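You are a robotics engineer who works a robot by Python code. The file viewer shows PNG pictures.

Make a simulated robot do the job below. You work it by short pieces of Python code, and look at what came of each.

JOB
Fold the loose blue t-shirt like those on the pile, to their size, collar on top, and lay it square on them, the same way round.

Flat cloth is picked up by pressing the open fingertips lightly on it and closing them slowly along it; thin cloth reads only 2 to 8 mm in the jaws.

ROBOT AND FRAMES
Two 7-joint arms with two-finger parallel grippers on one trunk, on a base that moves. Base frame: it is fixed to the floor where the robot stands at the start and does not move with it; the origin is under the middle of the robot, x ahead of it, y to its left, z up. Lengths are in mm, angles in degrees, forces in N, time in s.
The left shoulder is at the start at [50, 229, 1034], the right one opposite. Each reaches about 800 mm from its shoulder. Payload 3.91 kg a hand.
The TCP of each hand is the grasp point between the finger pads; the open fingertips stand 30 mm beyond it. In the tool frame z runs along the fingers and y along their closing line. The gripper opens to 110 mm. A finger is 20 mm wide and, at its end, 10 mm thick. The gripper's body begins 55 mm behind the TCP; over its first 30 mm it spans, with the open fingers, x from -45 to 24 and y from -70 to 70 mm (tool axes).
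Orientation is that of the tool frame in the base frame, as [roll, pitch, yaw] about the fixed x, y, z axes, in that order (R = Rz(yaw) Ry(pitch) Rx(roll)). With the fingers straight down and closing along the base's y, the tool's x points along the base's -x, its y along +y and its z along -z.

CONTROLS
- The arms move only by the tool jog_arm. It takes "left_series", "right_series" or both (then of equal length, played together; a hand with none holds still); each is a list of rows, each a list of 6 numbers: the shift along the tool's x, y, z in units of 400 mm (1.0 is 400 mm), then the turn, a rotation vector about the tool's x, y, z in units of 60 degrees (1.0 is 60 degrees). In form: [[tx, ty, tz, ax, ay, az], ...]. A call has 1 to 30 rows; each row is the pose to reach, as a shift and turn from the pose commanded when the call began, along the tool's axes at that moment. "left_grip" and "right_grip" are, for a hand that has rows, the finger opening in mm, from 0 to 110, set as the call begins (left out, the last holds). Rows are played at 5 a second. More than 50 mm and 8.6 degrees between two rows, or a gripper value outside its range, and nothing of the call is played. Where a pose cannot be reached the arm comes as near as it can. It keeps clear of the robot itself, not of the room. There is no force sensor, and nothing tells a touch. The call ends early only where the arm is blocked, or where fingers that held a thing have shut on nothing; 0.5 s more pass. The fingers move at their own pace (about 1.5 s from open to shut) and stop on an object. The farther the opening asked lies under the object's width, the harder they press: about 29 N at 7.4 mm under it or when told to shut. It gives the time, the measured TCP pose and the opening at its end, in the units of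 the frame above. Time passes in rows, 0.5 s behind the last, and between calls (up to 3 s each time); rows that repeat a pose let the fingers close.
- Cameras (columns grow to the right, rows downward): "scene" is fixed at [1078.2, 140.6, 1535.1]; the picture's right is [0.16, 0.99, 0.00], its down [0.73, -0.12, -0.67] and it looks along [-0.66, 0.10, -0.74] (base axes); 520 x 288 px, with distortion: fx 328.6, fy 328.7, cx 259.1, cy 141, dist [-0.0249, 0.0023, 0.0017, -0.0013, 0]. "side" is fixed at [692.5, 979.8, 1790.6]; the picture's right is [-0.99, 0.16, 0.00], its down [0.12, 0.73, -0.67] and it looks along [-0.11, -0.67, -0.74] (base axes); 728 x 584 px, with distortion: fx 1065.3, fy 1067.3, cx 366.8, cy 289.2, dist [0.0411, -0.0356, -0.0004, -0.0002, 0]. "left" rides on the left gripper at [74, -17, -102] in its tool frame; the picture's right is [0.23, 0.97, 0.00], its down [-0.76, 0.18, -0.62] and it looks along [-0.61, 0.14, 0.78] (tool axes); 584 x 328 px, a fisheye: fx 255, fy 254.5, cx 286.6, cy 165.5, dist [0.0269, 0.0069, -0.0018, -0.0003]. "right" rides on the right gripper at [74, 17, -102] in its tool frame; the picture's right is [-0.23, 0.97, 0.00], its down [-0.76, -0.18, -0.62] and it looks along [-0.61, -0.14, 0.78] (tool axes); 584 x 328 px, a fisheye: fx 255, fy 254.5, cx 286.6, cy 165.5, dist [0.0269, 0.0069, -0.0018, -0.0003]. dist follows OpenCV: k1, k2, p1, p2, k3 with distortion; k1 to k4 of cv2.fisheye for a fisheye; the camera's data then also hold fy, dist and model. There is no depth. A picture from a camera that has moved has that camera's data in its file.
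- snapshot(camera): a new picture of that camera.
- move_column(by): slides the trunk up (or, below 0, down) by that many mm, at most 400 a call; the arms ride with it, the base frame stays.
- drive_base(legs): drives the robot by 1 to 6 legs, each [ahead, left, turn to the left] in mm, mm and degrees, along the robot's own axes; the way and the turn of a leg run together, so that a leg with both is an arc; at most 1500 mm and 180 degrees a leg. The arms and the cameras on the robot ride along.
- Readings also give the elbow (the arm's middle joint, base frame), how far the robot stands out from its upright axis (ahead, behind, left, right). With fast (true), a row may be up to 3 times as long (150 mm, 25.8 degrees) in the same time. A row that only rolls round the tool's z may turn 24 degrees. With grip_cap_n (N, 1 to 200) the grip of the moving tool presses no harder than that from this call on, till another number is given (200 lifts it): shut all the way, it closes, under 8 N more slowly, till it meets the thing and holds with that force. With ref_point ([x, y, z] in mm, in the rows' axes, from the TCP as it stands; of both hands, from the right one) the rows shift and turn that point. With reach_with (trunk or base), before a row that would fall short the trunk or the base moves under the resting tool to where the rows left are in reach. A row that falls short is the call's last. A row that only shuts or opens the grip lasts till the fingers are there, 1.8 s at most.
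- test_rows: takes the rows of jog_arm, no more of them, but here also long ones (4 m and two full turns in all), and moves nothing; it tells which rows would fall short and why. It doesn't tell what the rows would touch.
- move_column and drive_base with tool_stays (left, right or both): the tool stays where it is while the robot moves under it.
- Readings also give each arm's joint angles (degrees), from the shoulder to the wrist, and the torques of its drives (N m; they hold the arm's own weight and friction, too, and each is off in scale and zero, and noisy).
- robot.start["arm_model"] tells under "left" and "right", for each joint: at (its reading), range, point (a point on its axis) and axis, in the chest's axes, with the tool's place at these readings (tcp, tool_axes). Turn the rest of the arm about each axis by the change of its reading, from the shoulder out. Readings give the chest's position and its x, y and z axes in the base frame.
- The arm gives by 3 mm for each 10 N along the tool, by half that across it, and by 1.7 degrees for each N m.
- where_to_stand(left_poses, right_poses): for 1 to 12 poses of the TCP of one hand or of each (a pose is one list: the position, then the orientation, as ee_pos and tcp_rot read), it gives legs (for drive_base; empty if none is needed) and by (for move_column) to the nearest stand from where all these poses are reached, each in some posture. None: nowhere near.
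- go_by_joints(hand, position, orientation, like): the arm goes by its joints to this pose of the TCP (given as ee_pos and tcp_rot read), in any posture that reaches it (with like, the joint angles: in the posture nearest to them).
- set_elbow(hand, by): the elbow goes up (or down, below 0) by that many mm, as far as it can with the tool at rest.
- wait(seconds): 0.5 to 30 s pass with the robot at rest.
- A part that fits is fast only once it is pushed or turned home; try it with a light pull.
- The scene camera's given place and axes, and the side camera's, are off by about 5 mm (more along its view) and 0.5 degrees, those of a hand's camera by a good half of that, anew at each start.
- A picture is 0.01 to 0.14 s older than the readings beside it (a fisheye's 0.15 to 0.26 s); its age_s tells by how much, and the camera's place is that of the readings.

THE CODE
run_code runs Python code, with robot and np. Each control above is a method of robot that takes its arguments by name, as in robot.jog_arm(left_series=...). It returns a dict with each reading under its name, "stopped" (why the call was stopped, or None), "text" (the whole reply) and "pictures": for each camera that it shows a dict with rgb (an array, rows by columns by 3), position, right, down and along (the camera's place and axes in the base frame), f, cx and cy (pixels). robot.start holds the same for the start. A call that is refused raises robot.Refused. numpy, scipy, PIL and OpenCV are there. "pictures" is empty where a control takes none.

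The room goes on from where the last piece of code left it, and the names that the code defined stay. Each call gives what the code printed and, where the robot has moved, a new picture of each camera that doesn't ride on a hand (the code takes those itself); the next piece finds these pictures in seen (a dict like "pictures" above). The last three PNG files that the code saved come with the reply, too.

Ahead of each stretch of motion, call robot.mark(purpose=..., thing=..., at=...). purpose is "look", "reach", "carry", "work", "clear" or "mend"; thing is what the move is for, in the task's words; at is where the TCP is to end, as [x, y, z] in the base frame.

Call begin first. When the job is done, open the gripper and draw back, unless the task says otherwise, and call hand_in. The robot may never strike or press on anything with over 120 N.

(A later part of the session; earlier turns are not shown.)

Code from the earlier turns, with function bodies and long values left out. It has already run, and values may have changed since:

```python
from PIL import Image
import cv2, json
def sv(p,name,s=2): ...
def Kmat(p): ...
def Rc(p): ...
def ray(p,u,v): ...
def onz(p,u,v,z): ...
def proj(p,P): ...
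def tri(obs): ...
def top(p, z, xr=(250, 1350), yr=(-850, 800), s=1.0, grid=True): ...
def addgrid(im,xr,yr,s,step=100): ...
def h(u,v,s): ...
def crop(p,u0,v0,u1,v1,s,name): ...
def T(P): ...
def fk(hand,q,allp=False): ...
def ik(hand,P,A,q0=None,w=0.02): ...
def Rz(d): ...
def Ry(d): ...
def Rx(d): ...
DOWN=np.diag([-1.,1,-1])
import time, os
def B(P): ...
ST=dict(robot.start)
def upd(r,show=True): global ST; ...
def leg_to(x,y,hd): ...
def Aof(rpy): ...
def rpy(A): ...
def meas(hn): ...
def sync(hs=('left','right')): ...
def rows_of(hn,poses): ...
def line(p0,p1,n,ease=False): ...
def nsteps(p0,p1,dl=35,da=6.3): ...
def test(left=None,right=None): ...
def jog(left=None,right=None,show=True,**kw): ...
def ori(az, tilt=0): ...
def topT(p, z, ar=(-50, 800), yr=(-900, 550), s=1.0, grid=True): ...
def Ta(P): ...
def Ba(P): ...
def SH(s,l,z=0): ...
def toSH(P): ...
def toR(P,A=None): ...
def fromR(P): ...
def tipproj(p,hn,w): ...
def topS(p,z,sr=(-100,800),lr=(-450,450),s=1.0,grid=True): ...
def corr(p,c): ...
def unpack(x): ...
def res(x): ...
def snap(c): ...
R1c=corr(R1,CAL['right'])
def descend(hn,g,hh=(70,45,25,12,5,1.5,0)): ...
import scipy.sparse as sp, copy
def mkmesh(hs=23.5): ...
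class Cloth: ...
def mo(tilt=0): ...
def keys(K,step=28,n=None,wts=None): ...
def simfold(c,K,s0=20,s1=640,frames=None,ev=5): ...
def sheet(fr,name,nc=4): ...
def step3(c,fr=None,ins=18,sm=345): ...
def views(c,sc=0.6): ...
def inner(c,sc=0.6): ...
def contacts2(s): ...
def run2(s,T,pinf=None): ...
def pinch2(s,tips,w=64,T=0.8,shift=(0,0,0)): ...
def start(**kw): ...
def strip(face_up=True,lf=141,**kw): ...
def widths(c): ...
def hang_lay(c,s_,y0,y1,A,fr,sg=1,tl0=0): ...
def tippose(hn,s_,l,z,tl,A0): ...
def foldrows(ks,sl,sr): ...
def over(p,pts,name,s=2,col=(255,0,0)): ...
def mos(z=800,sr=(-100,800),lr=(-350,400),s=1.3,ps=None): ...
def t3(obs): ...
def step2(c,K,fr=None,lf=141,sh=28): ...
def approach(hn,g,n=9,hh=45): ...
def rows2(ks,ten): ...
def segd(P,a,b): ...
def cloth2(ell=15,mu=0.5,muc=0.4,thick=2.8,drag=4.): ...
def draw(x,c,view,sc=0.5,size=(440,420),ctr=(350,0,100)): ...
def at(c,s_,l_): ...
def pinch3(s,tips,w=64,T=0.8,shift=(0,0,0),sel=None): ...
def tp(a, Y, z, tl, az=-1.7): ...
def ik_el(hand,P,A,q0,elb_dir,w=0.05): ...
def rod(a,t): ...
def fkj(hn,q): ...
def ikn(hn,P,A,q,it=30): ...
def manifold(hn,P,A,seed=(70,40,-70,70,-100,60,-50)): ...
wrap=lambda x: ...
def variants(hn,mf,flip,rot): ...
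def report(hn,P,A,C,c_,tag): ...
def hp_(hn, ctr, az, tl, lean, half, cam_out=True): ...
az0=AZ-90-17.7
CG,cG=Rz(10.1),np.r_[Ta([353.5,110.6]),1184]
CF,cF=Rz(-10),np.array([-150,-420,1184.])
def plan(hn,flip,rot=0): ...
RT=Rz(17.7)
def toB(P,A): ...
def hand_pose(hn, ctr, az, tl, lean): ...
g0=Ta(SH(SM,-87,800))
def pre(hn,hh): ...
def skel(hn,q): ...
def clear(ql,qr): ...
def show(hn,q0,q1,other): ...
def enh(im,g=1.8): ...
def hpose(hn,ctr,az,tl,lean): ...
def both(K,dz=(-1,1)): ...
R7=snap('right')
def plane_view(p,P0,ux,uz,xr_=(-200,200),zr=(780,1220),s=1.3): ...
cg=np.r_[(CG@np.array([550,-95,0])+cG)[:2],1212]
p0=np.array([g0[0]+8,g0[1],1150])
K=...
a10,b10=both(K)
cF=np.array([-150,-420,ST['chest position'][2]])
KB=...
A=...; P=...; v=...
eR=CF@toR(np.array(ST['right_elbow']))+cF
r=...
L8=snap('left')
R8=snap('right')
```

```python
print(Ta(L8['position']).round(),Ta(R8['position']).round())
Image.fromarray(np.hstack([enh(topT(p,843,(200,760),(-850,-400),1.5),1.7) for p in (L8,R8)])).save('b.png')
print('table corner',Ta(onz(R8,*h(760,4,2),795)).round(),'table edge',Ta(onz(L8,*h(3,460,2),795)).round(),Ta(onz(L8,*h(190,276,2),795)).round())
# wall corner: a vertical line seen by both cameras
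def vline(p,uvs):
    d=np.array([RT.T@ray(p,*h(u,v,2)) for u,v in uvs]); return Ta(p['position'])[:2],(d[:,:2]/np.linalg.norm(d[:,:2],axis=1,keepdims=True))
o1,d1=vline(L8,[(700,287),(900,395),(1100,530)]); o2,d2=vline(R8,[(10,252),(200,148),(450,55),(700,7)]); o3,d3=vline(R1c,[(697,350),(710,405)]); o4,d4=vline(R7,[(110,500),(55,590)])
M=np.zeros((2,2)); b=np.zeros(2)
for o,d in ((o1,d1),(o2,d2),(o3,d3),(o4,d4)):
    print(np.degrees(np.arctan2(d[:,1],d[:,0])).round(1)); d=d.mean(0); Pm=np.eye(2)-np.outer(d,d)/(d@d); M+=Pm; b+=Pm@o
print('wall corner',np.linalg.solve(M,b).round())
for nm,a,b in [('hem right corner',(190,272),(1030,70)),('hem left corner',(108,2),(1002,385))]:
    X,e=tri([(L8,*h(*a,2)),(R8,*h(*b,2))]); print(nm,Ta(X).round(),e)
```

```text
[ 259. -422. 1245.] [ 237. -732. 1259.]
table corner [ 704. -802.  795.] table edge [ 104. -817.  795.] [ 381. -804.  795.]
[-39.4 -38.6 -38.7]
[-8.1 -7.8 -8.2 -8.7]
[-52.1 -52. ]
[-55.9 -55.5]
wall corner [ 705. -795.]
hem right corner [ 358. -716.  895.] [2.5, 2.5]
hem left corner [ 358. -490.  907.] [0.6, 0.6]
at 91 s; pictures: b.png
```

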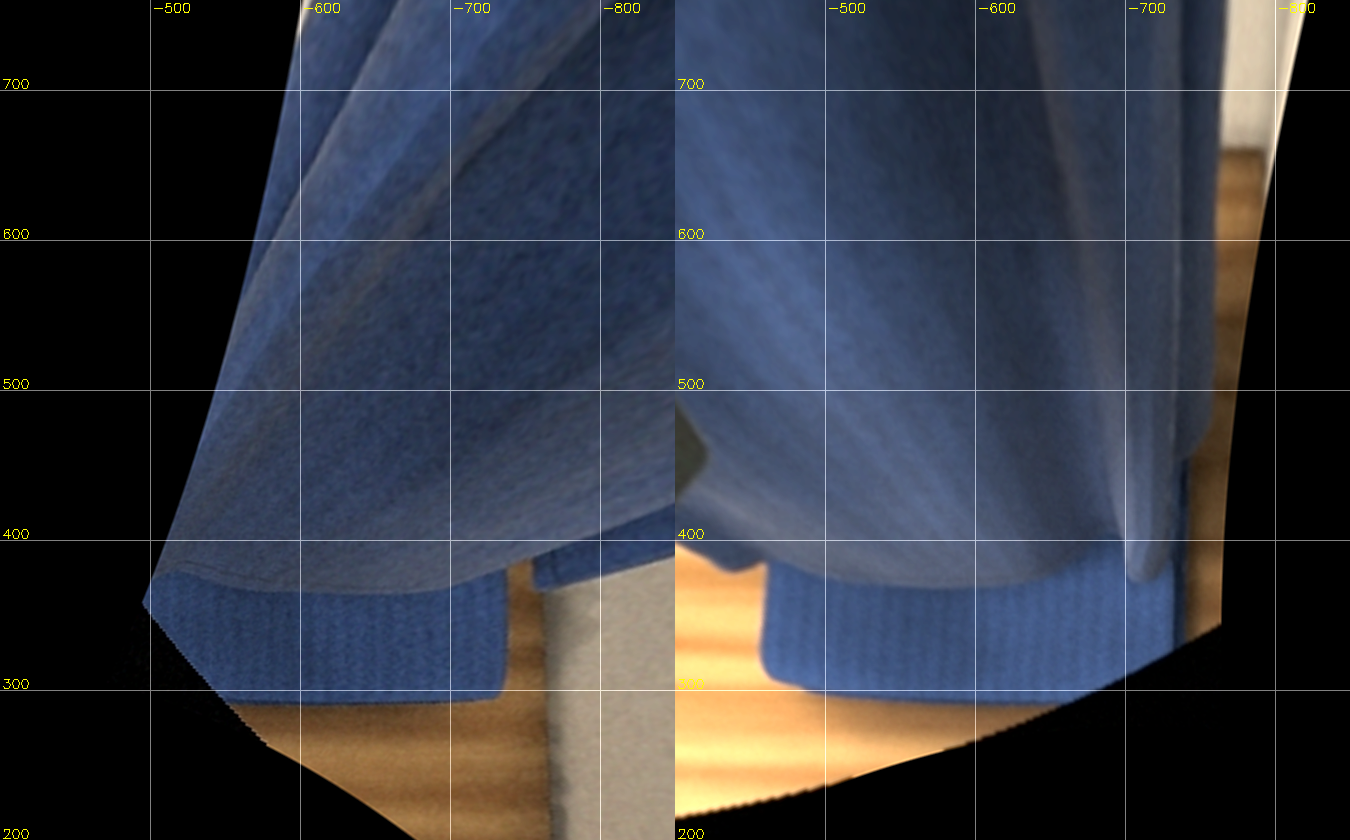

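```python
t0=time.time(); c=strip(ell=20,thick=3.5,mu=0.45,muc=0.5); A=Rz(90)@DOWN
c.pinch([(np.array([340,-80,3.]),A),(np.array([340,80,3.]),A)],w=76)
def go(c,K,step=27,fr=None,ev=3):
    for i,(a,z,tl) in enumerate(keys(K,step,wts=[1,1,2])):
        At=Ry(-tl)@A; c.move([[(np.array([a,-80,z]),At)],[(np.array([a,80,z]),At)]])
        if fr is not None and i%ev==ev-1: fr.append(draw(c.x,c,(0,3),0.55,(220,240),(490,0,190)))
go(c,[(340,3,0),(340,200,0),(345,355,0),(400,370,50),(640,362,76)],35); row=c.tips; c.move([[row[0]]*6,[row[1]]*6]); ch=copy.deepcopy(c)
print(at(c,0,0),at(c,678,0),c.x[:,2].min(),time.time()-t0)
fr=[]
for nm,K in (('L',[(640,362,76),(635,322,75),(595,285,72),(470,172,62),(317,24,48)]),('arc',[(640,362,76),(636,318,75),(592,285,72),(500,222,65),(400,130,55),(317,24,48)])):
    c=copy.deepcopy(ch); f=[]; go(c,K,26,f,4); c.run(0.8); m=(c.x.min(0)+c.x.max(0))/2
    fr+=f[:4]+[draw(c.x,c,(0,90),0.55,(220,240),m),draw(c.x,c,(20,20),0.55,(220,240),m)]; print(nm,widths(c),c.x[:,0].min(),at(c,0,0),at(c,678,0))
sheet(fr,'a.png',6); print(time.time()-t0)
```

```text
[618.78742903   0.75480831  49.68117024] [667.56320268  -1.28682394  69.91940191] 47.969553788303195 11.933568239212036
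L ([282, 282, 284, 297], 357, 32) 279.3485976672764 [ 6.09861714e+02 -5.74559740e-01  1.75000000e+00] [615.008059    -3.61268612   4.58232149]
arc ([282, 282, 282, 298], 355, 33) 281.12236721994367 [ 6.11386357e+02 -1.12152713e-01  1.75000000e+00] [615.53945089  -1.7605866    5.05540966]
29.495256900787354
at 91 s; pictures: a.png
```

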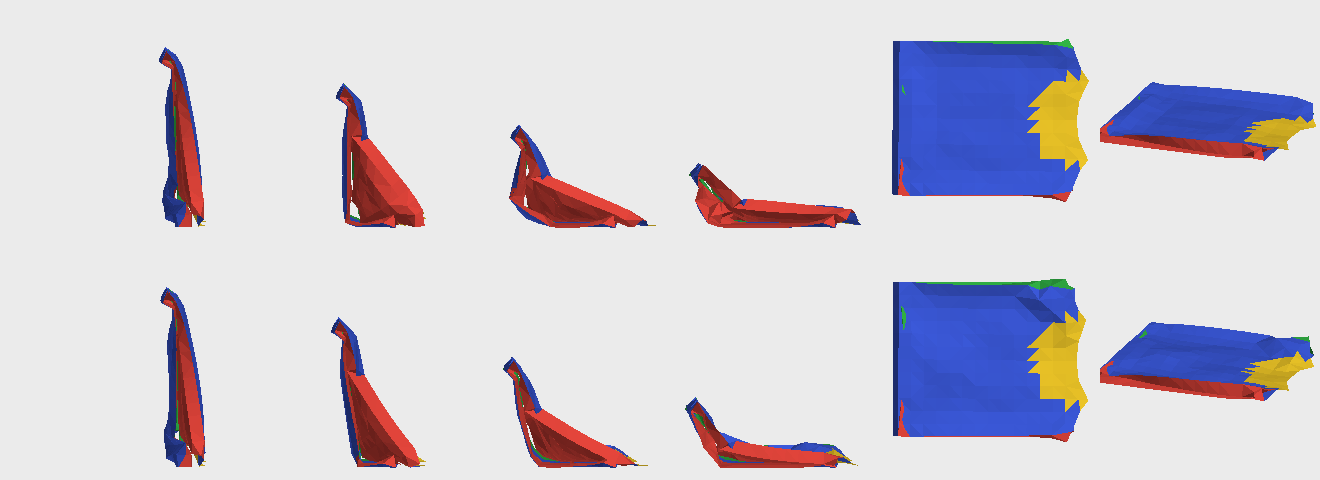

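```python
def yc(a): return -604-(a-290)*0.03
def ctr_now():
    tl_=Ta(meas('left')[0]+30*meas('left')[1][:,2]); tr_=Ta(meas('right')[0]+30*meas('right')[1][:,2]); return (tl_*78+tr_*84)/162
c_=ctr_now(); print(c_)
K=keys([np.r_[c_,-2.6,64,10],(520,yc(520),1213,-2,71,12),(636,yc(636),1200,-1.7,76,13)],n=12,wts=[1,1,1,0,0,0])
a11,b11=both(K); r=test(a11,b11)
if 'every row' in r['text']:
    jog(left=a11,right=b11); print(Ta(ST['left_elbow']).round(),Ta(ST['right_elbow']).round())
L9=snap('left'); R9=snap('right'); sv(L9,'l.png'); sv(R9,'r.png')
```

```text
[ 368.75892653 -607.58954245 1210.93769343]
every row is in reach
t 94.1 stopped None base [484.5, -279.4, 6.7] chest z 1240.0 out [830.0, 300.0, 320.0, 300.0]
  left [1237.5, -153.6, 1206.2] [103.6, 3.2, 93.5] w 7.0 q [93.8, 7.8, -95.5, 54.8, 23.7, -43.6, -8.4]
  right [1286.6, -307.8, 1207.9] [-103.7, -3.0, -86.6] w 8.1 q [68.6, -3.4, -21.6, 48.9, -13.9, -45.3, -60.9]
  err left [-0.2  0.1  0.1] 0.2
  err right [-0.5  0.2 -0.2] 0.1
[ 249. -233. 1259.] [ 150. -676. 1145.]
at 95 s; pictures: scene, side, l.png, r.png
```

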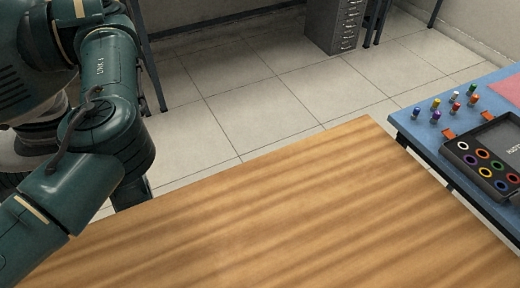

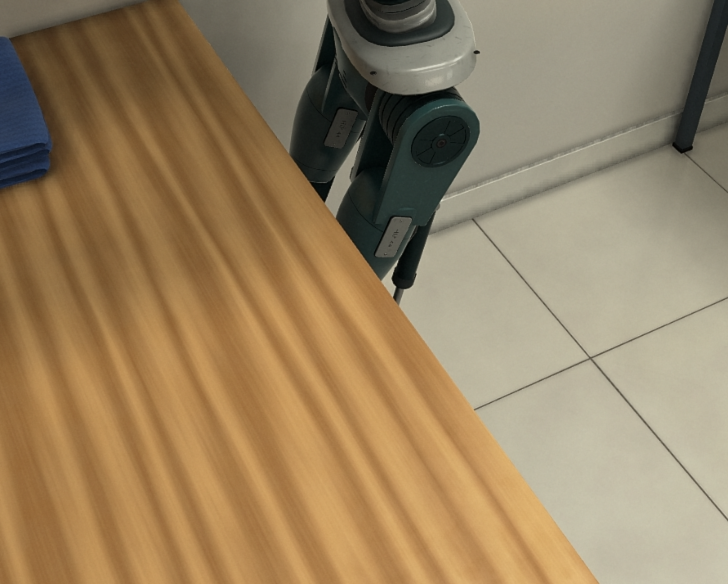

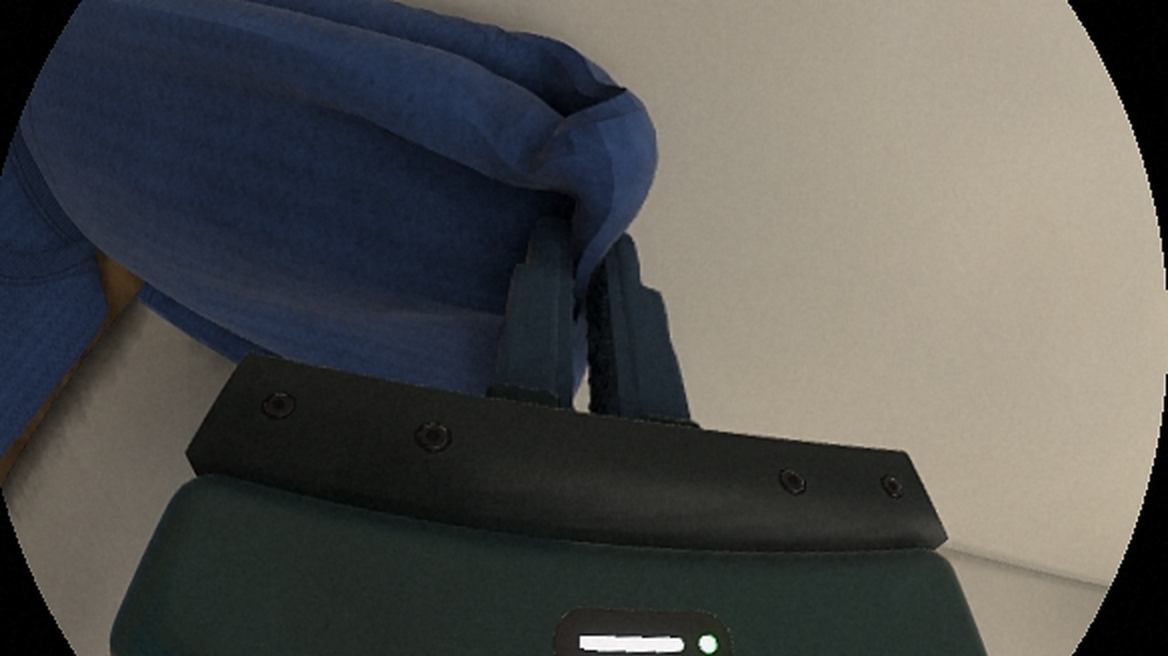

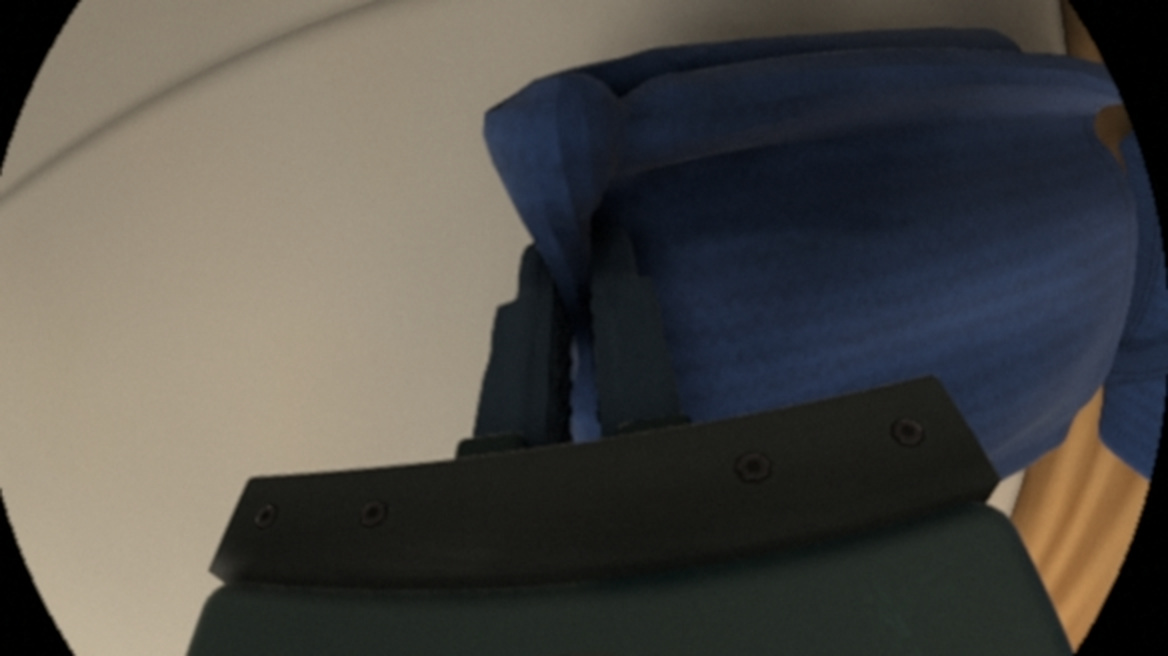

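```python
Image.fromarray(np.hstack([enh(topT(p,z,(400,760),(-850,-400),1.5),1.9) for p,z in ((L9,843),(R9,843))])).save('b.png')
Image.fromarray(np.hstack([enh(topT(p,z,(400,760),(-850,-400),1.5),1.9) for p,z in ((L9,890),(R9,890))])).save('a.png')
```

```text
at 95 s; pictures: b.png, a.png
```

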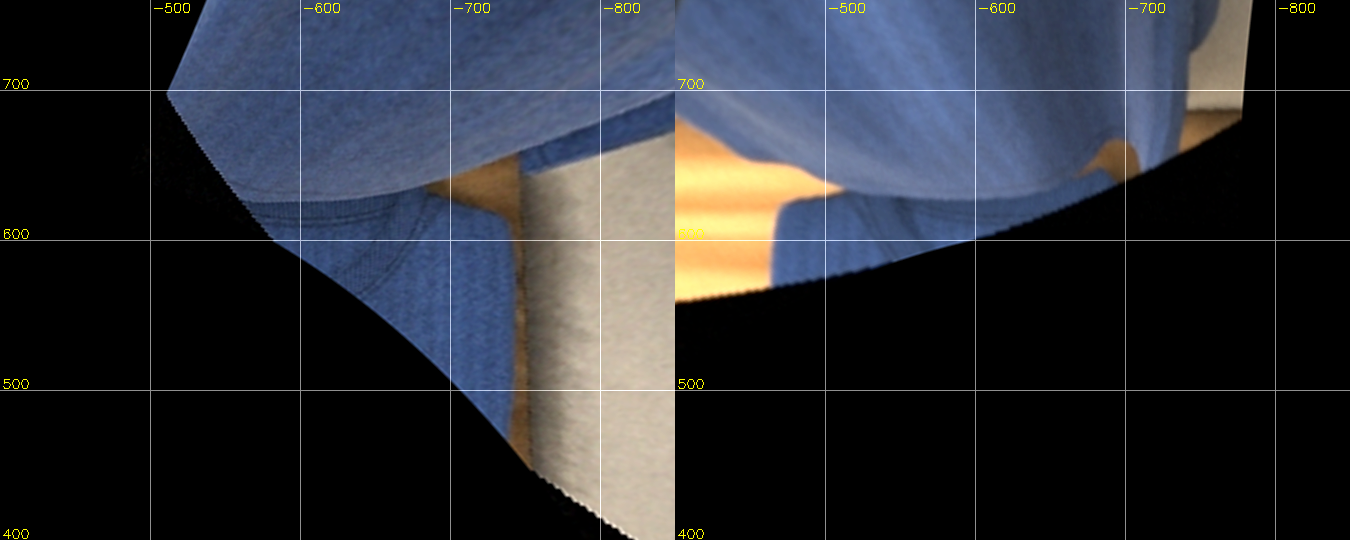

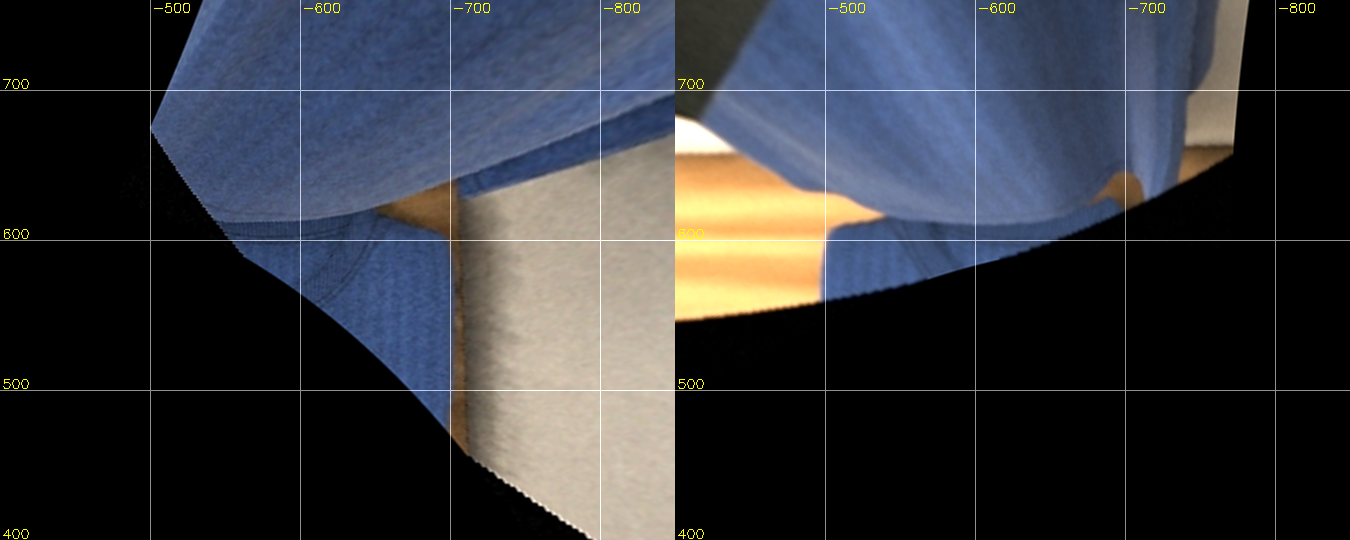

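```python
def yc(a): return -601-(a-290)*0.02
KK=[(636,-614,1200,-1.7,76,13)]+[(a,yc(a),z,-1.3,tl,ln) for a,z,tl,ln in ((645,1166,76,13),(637,1147,75,13),(596,1120,72,12),(500,1056,65,10),(400,966,56,8),(324,872,48,6))]
K=keys(KK,n=22,wts=[1,1,1,0,0,0]); a12,b12=both(K); r=test(a12,b12)
if 'every row' in r['text']:
    robot.mark(purpose='carry',thing='folded blue t-shirt (lay it on the pile)',at=b12[-1][0].tolist())
    jog(left=a12[:12],right=b12[:12]); print(K[11].round(),Ta(ST['left_elbow']).round(),Ta(ST['right_elbow']).round())
L10=snap('left'); R10=snap('right'); sv(L10,'l.png'); sv(R10,'r.png')
```

```text
every row is in reach
t 98.6 stopped None base [484.5, -279.4, 6.7] chest z 1238.0 out [660.0, 300.0, 350.0, 320.0]
  left [1075.5, -197.4, 1042.2] [117.3, 4.2, 98.1] w 7.0 q [81.9, 16.0, -99.8, 92.8, 16.8, -73.6, 9.5]
  right [1124.9, -350.9, 1043.5] [-117.3, -4.5, -82.0] w 8.1 q [31.2, 8.0, -22.9, 97.8, -7.0, -66.3, -68.0]
  err left [0.3 0.  0.6] 0.3
  err right [-0.8  0.5 -0.1] 0.3
[ 4.660e+02 -6.050e+02  1.029e+03 -1.000e+00  6.200e+01  9.000e+00] [ 248. -187. 1192.] [  21. -714.  984.]
at 100 s; pictures: scene, side, l.png, r.png
```

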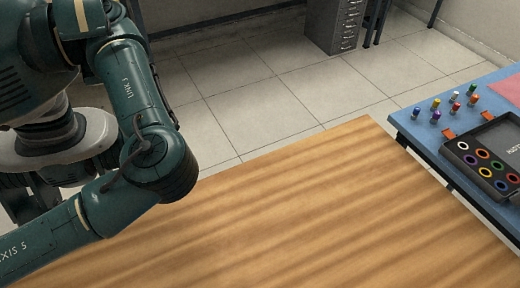

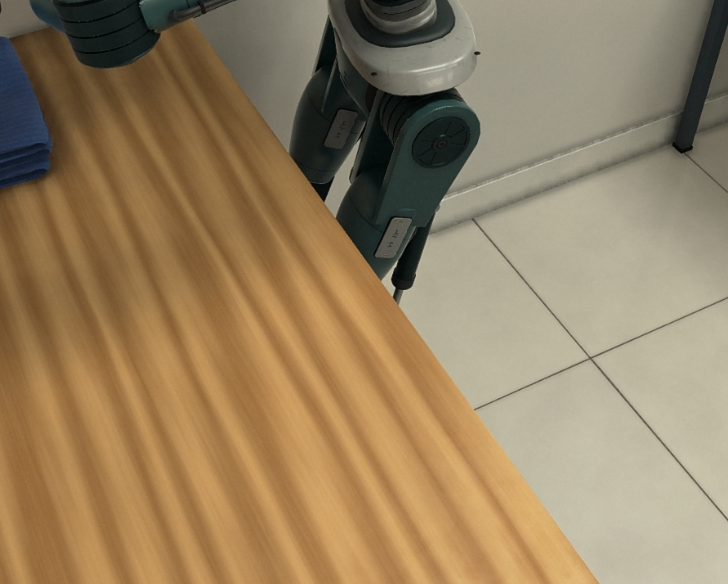

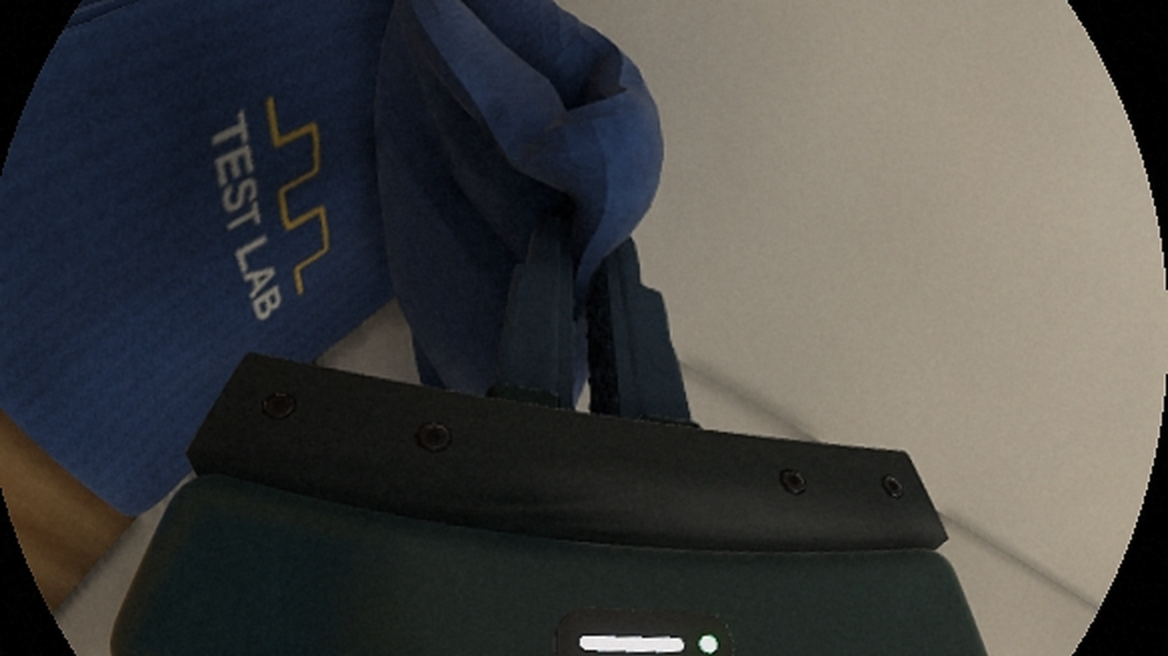

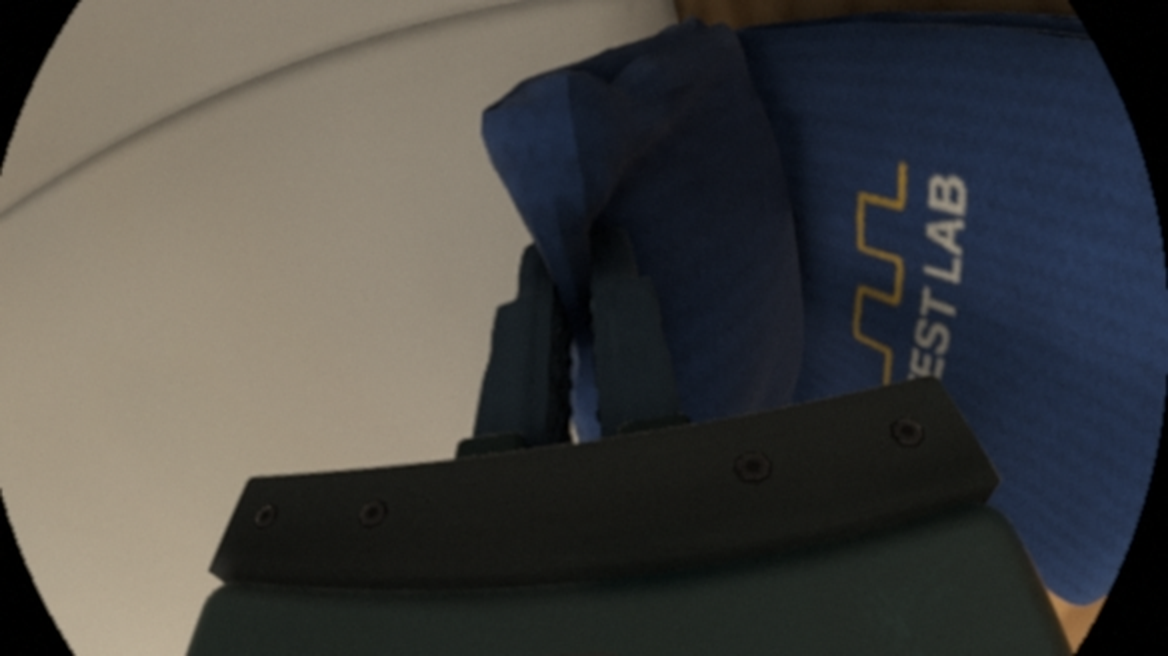

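```python
for nm,a,b in [('wave right end',(301,293),(904,163)),('wave top r1',(329,250),(862,196)),('wave top r2',(322,206),(860,247)),('wave low',(287,227),(899,258)),('wave top l1',(319,170),(863,290))]:
    X,e=tri([(L10,*h(*a,2)),(R10,*h(*b,2))]); print(nm,Ta(X).round(1),e)
Image.fromarray(np.hstack([enh(topT(p,843,(250,700),(-830,-400),1.6),1.9) for p in (L10,R10)])).save('b.png')
def track(hn,q,poses):
    out=[]
    for P,A in poses: q,e,J,ps=ikn(hn,*toR(P,A),q); out.append(Ta(fromR(ps[3])).round())
    return q,out
q,o=track('right',[68.6,-3.4,-21.6,48.9,-13.9,-45.3,-60.9],b12[:12]); print(q.round(),o[-1])
q,o=track('right',ST['right_joint angles'],b12[12:]); print(q.round(),o[::2],o[-1])
```

```text
wave right end [ 475.1 -669.4  844.9] [0.5, 0.5]
wave top r1 [ 501.4 -648.3  847.7] [0.1, 0.1]
wave top r2 [ 505.  -616.3  844. ] [1.2, 1.2]
wave low [ 477.9 -616.3  843.5] [1.4, 1.4]
wave top l1 [ 503.9 -589.4  844.6] [0.4, 0.4]
[ 31.   8. -23.  98.  -6. -66. -68.] [  21. -716.  985.]
[  5.  17. -23. 112.  -4. -65. -67.] [array([   4., -717.,  975.]), array([ -29., -723.,  960.]), array([ -60., -728.,  951.]), array([ -88., -732.,  945.]), array([-110., -734.,  942.])] [-118. -735.  942.]
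at 100 s; pictures: b.png
```

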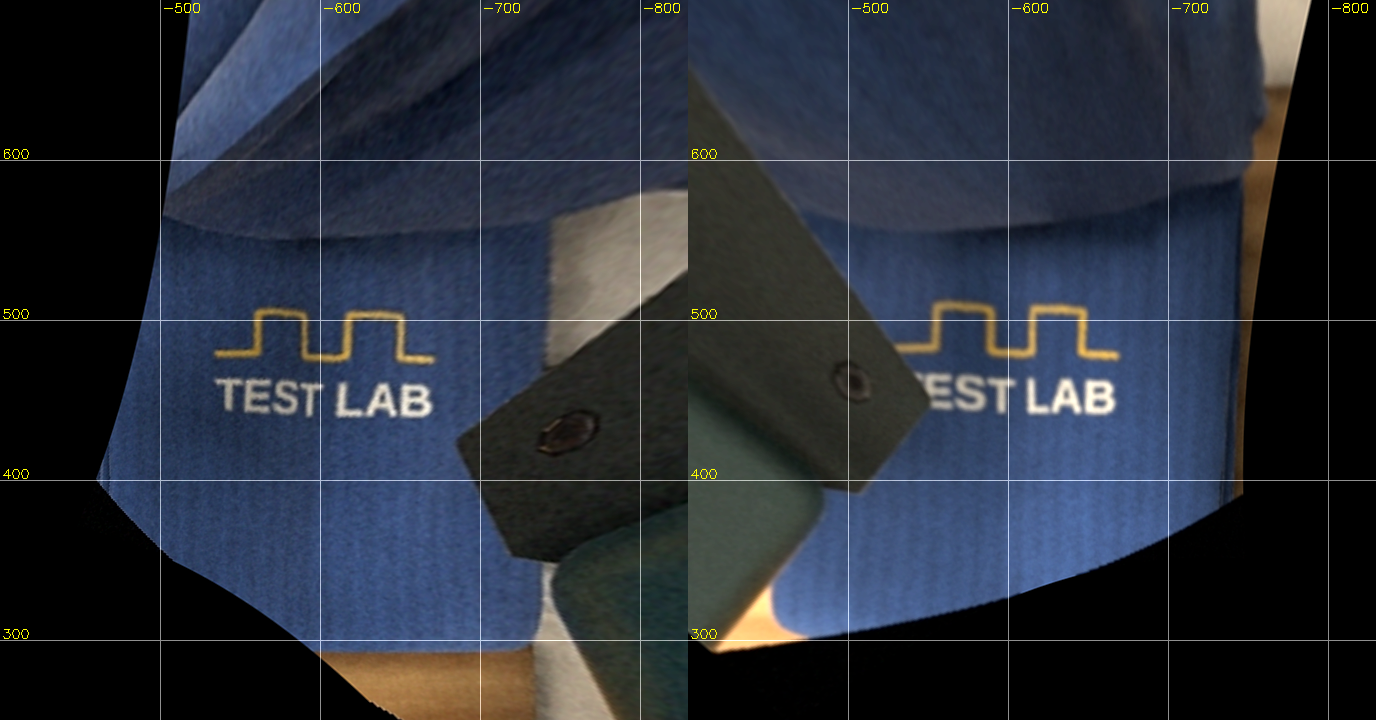

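```python
K2_=K[12:].copy(); K2_[:,1]+=np.linspace(0.5,3.5,len(K2_)); K2_[:,3]=-1.5
a13,b13=both(K2_); r=test(a13,b13)
if 'every row' in r['text']:
    jog(left=a13,right=b13); print(K2_[-1].round(),Ta(ST['left_elbow']).round(),Ta(ST['right_elbow']).round())
L11=snap('left'); R11=snap('right'); D11=snap('side'); sv(L11,'l.png'); sv(R11,'r.png'); crop(D11,0,0,160,220,5,'a.png')
```

```text
every row is in reach
t 106.2 stopped None base [484.5, -279.4, 6.7] chest z 1240.6 out [530.0, 300.0, 330.0, 370.0]
  left [942.5, -234.5, 891.3] [131.8, 3.8, 101.6] w 7.0 q [65.7, 11.4, -106.8, 99.1, 13.8, -84.3, 21.3]
  right [991.5, -388.8, 893.0] [-131.9, -4.2, -78.2] w 7.8 q [4.5, 16.4, -23.4, 111.6, -4.6, -65.4, -66.6]
  err left [0.3 0.5 0.3] 0.3
  err right [-0.7  0.4  0. ] 0.2
[ 324. -598.  872.   -2.   48.    6.] [ 222. -206. 1109.] [-118. -733.  943.]
at 107 s; pictures: scene, side, l.png, r.png, a.png
```

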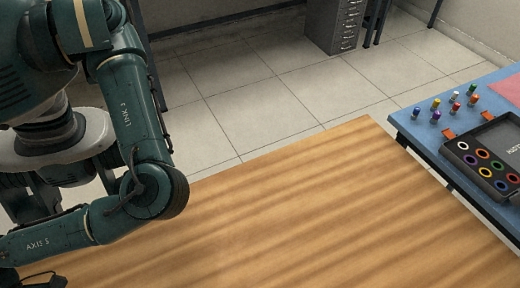

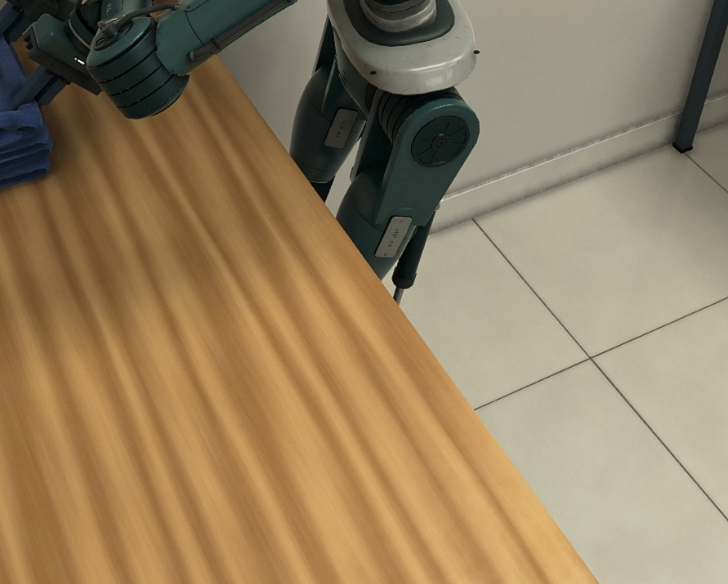

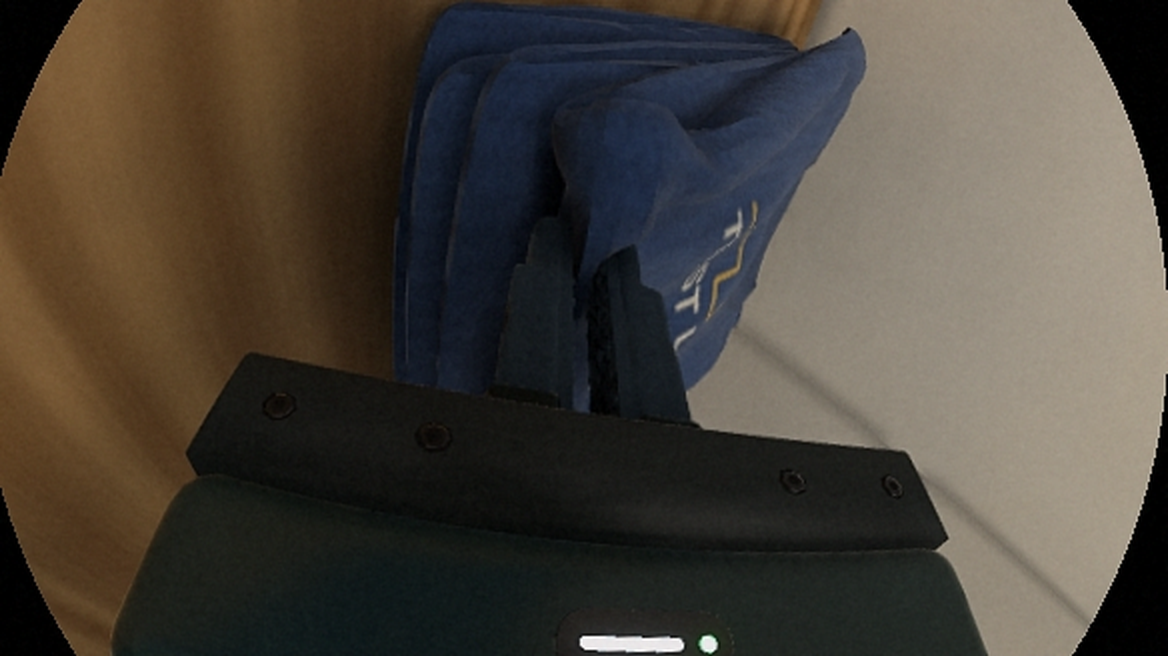

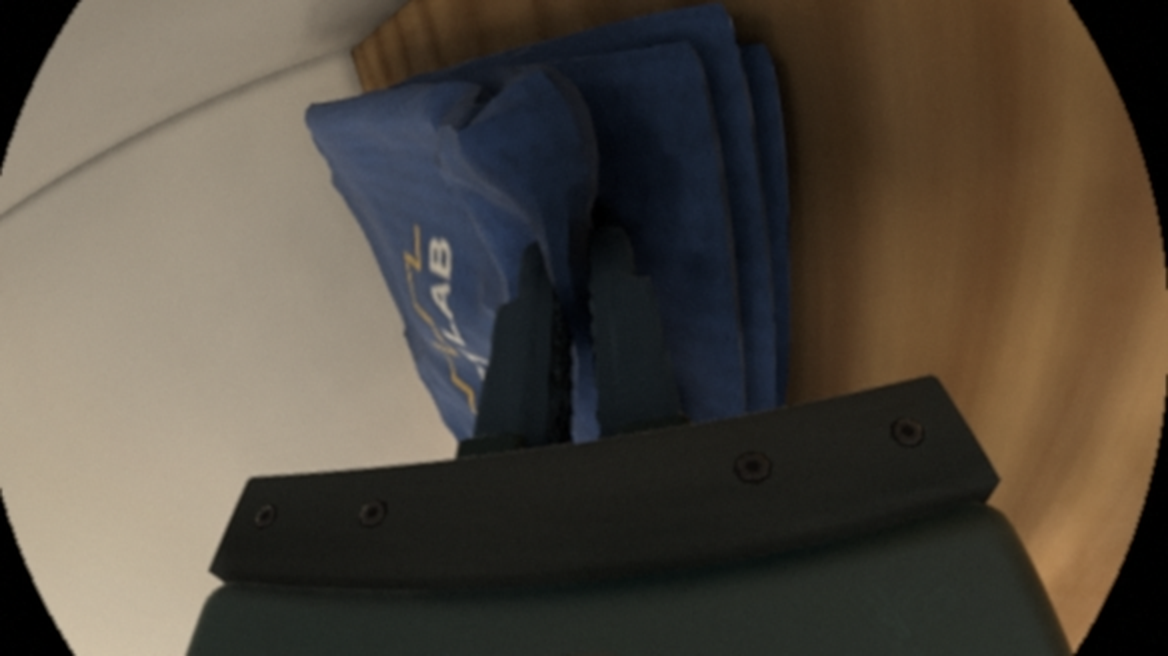

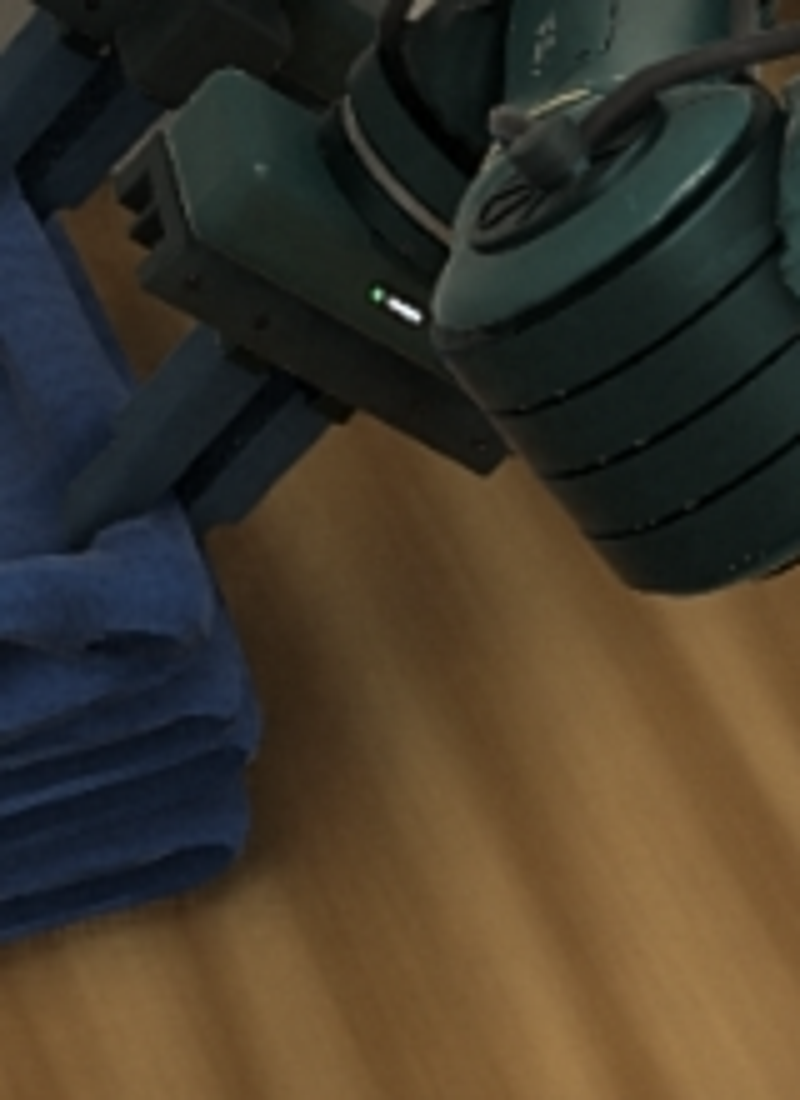

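```python
Image.fromarray(np.hstack([enh(topT(p,872,(230,720),(-830,-400),1.5),1.7) for p in (L11,R11)])).save('b.png')
def vcam(p,tgt,f=900,size=(700,500)):
    d=np.array(tgt)-p['position']; d/=np.linalg.norm(d); r_=np.cross(d,[0,0,1]); r_/=np.linalg.norm(r_); dn=np.cross(d,r_)
    v,u=np.mgrid[:size[1],:size[0]]; P=p['position']+d*f+(u-size[0]/2)[...,None]*r_+(v-size[1]/2)[...,None]*dn
    uv=proj(p,P).astype(np.float32); q=dict(rgb=enh(cv2.remap(p['rgb'],uv[...,0],uv[...,1],cv2.INTER_CUBIC),1.7),position=p['position'],right=r_,down=dn,along=d,f=f,fy=f,cx=size[0]/2,cy=size[1]/2,dist=np.zeros(5),model='radial'); return q
VL=vcam(L11,Ba([450,-560,860]),650); VR=vcam(R11,Ba([450,-650,860]),650)
Image.fromarray(np.hstack([VL['rgb'],VR['rgb']])).save('a.png')
```

```text
at 107 s; pictures: b.png, a.png
```

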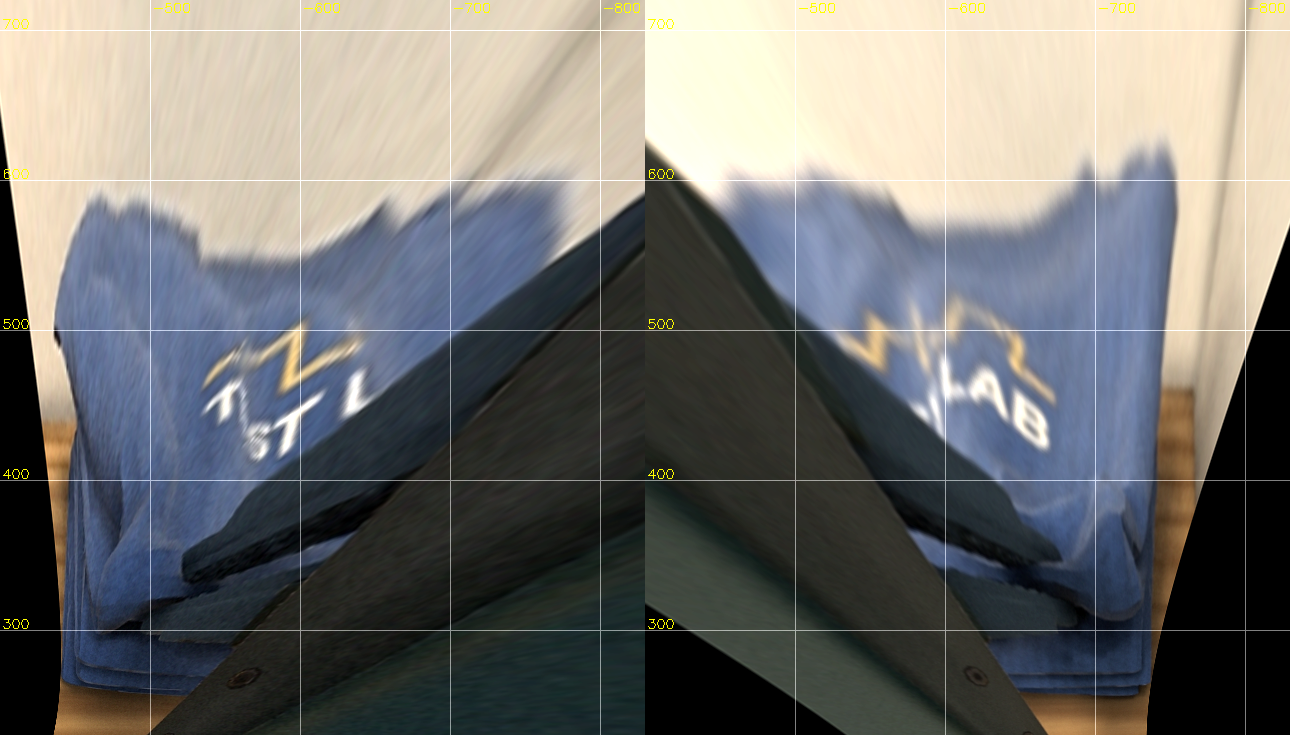

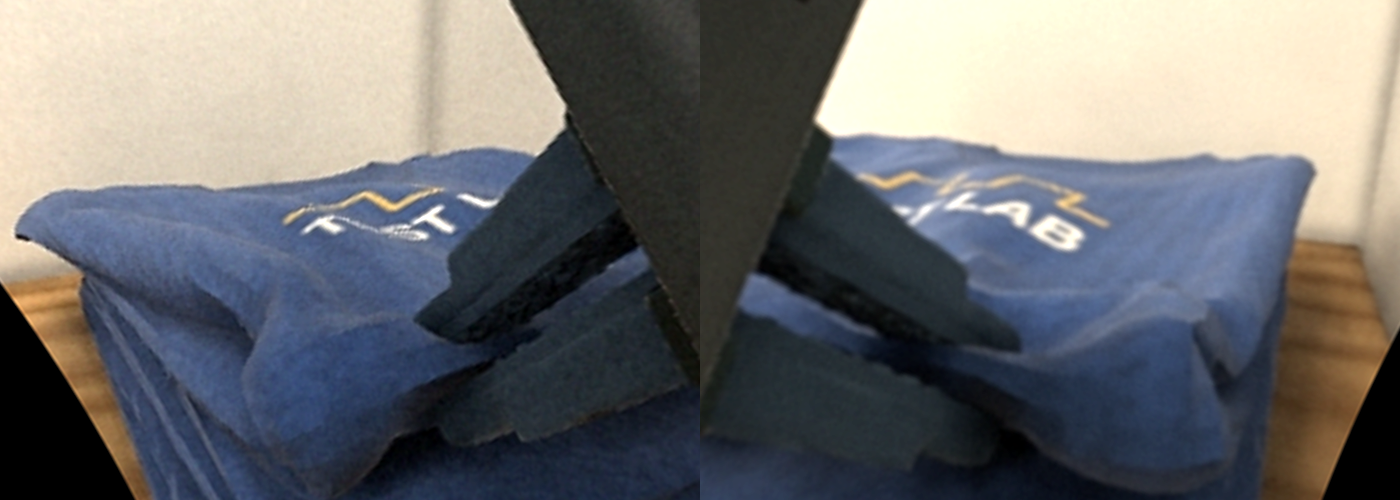

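```python
for nm,a,b in [('collar right',(372,162),(508,154)),('collar left',(205,186),(298,147)),('shoulder left?',(60,190),(150,135)),('shoulder right?',(500,150),(605,158)),('L of LAB',(470,207),(250,212)),('wave',(350,187),(205,172))]:
    X,e=tri([(VL,*a),(VR,*b)]); print(nm,Ta(X).round(1),e)
for z in (845,855,865): print(z,'left tip',Ta(onz(VL,17,235,z)).round(),'right tip',Ta(onz(VR,613,170,z)).round())
print(Ta(L11['position']).round(),Ta(R11['position']).round())
```

```text
collar right [ 642.2 -692.1  862.8] [2.1, 2.1]
collar left [ 621.  -552.2  862. ] [2.4, 2.4]
shoulder left? [ 579.9 -462.5  873.9] [0.5, 0.5]
shoulder right? [ 562.1 -747.9  879.2] [3.4, 3.4]
L of LAB [ 434.9 -612.7  876.4] [0.6, 0.6]
wave [ 469.8 -571.7  882.6] [0.3, 0.3]
845 left tip [ 611. -441.  845.] right tip [ 708. -761.  845.]
855 left tip [ 570. -439.  855.] right tip [ 662. -758.  855.]
865 left tip [ 529. -438.  865.] right tip [ 616. -755.  865.]
[ 219. -425.  941.] [ 212. -733.  953.]
at 107 s; pictures: none, as the robot has not moved
```

```python
k0=K2_[-1]
K3=np.vstack([[k0],keys([k0,(296,-597,884,-1.5,47,6),(272,-594,922,-1.5,46,7),(280,-588,1010,-1.5,42,8),(320,-582,1085,-1.5,36,9)],n=10,wts=[1,1,1,0,0,0])])
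a14,b14=both(K3); q,o=track('right',ST['right_joint angles'],b14); print(q.round(),o)
r=test(a14,b14)
if 'every row' in r['text'] and min(e[1] for e in o)>-745:
    robot.mark(purpose='clear',thing='folded blue t-shirt',at=b14[-1][0].tolist())
    jog(left=a14,right=b14,left_grip=30,right_grip=30); print(Ta(ST['right_elbow']).round())
    L12=snap('left'); R12=snap('right'); D12=snap('side'); sv(L12,'l.png'); sv(R12,'r.png')
    Image.fromarray(np.hstack([enh(topT(p,865,(230,720),(-830,-380),1.5),1.7) for p in (L12,R12)])).save('b.png')
```

```text
[  38.    6.  -21.  120.    3. -121.  -75.] [array([-119., -732.,  943.]), array([-132., -736.,  943.]), array([-141., -738.,  944.]), array([-143., -739.,  944.]), array([-125., -737.,  944.]), array([ -97., -734.,  946.]), array([ -63., -729.,  953.]), array([ -29., -724.,  963.]), array([   4., -718.,  978.]), array([  32., -713.,  994.]), array([  53., -709., 1009.])]
every row is in reach
t 110.4 stopped stopped in row 11 (right hand): the arm was blocked; the commanded pose is now the measured one base [484.5, -279.5, 6.7] chest z 1239.1 out [510.0, 300.0, 360.0, 360.0]
  left [918.9, -227.5, 1080.5] [140.7, 6.8, 100.8] w 30.0 q [80.7, 17.9, -84.0, 118.3, 43.6, -98.6, 10.3]
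  right [965.1, -366.6, 1080.0] [-140.8, -5.4, -77.8] w 30.0 q [33.4, 14.5, -27.8, 126.7, 10.1, -114.5, -63.8]
  err left [-18.7  -9.5 -27.5] 3.0
  err right [-22.5   5.6 -30. ] 3.8
time: 110.4
left_ee_pos: [918.9, -227.5, 1080.5]
left_tcp_rot: [140.7, 6.8, 100.8]
left_width: 30.0
left_joint angles: [80.7, 17.9, -84.0, 118.3, 43.6, -98.6, 10.3]
left_joint torques: [9.9, 0.16, 6.03, 0.54, -0.74, 0.0, -0.15]
left_elbow: [791.9, 65.9, 1192.8]
right_ee_pos: [965.1, -366.6, 1080.0]
right_tcp_rot: [-140.8, -5.4, -77.8]
right_width: 30.0
right_joint angles: [33.4, 14.5, -27.8, 126.7, 10.1, -114.5, -63.8]
right_joint torques: [8.74, -0.26, 1.74, 2.55, -0.52, 0.56, -0.04]
right_elbow: [747.9, -546.0, 996.1]
left joints allow a turn about the tool's z of: [220.0, -190.0]
right joints allow a turn about the tool's z of: [260.0, -190.0]
trunk travel left (down, up): [-459.0, 44.0]
robot x, y, heading: [484.5, -279.5, 6.7]
stands out: [510.0, 300.0, 360.0, 360.0]
chest position: [483.4, -278.5, 1239.1]
chest axes: [[0.9928, 0.1198, -0.0001], [-0.1198, 0.9928, 0.0004], [0.0001, -0.0004, 1.0]]
stopped in row 11 (right hand): the arm was blocked; the commanded pose is now the measured one
[  19. -748.  996.]
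at 110 s; pictures: scene, side, l.png, r.png, b.png
```

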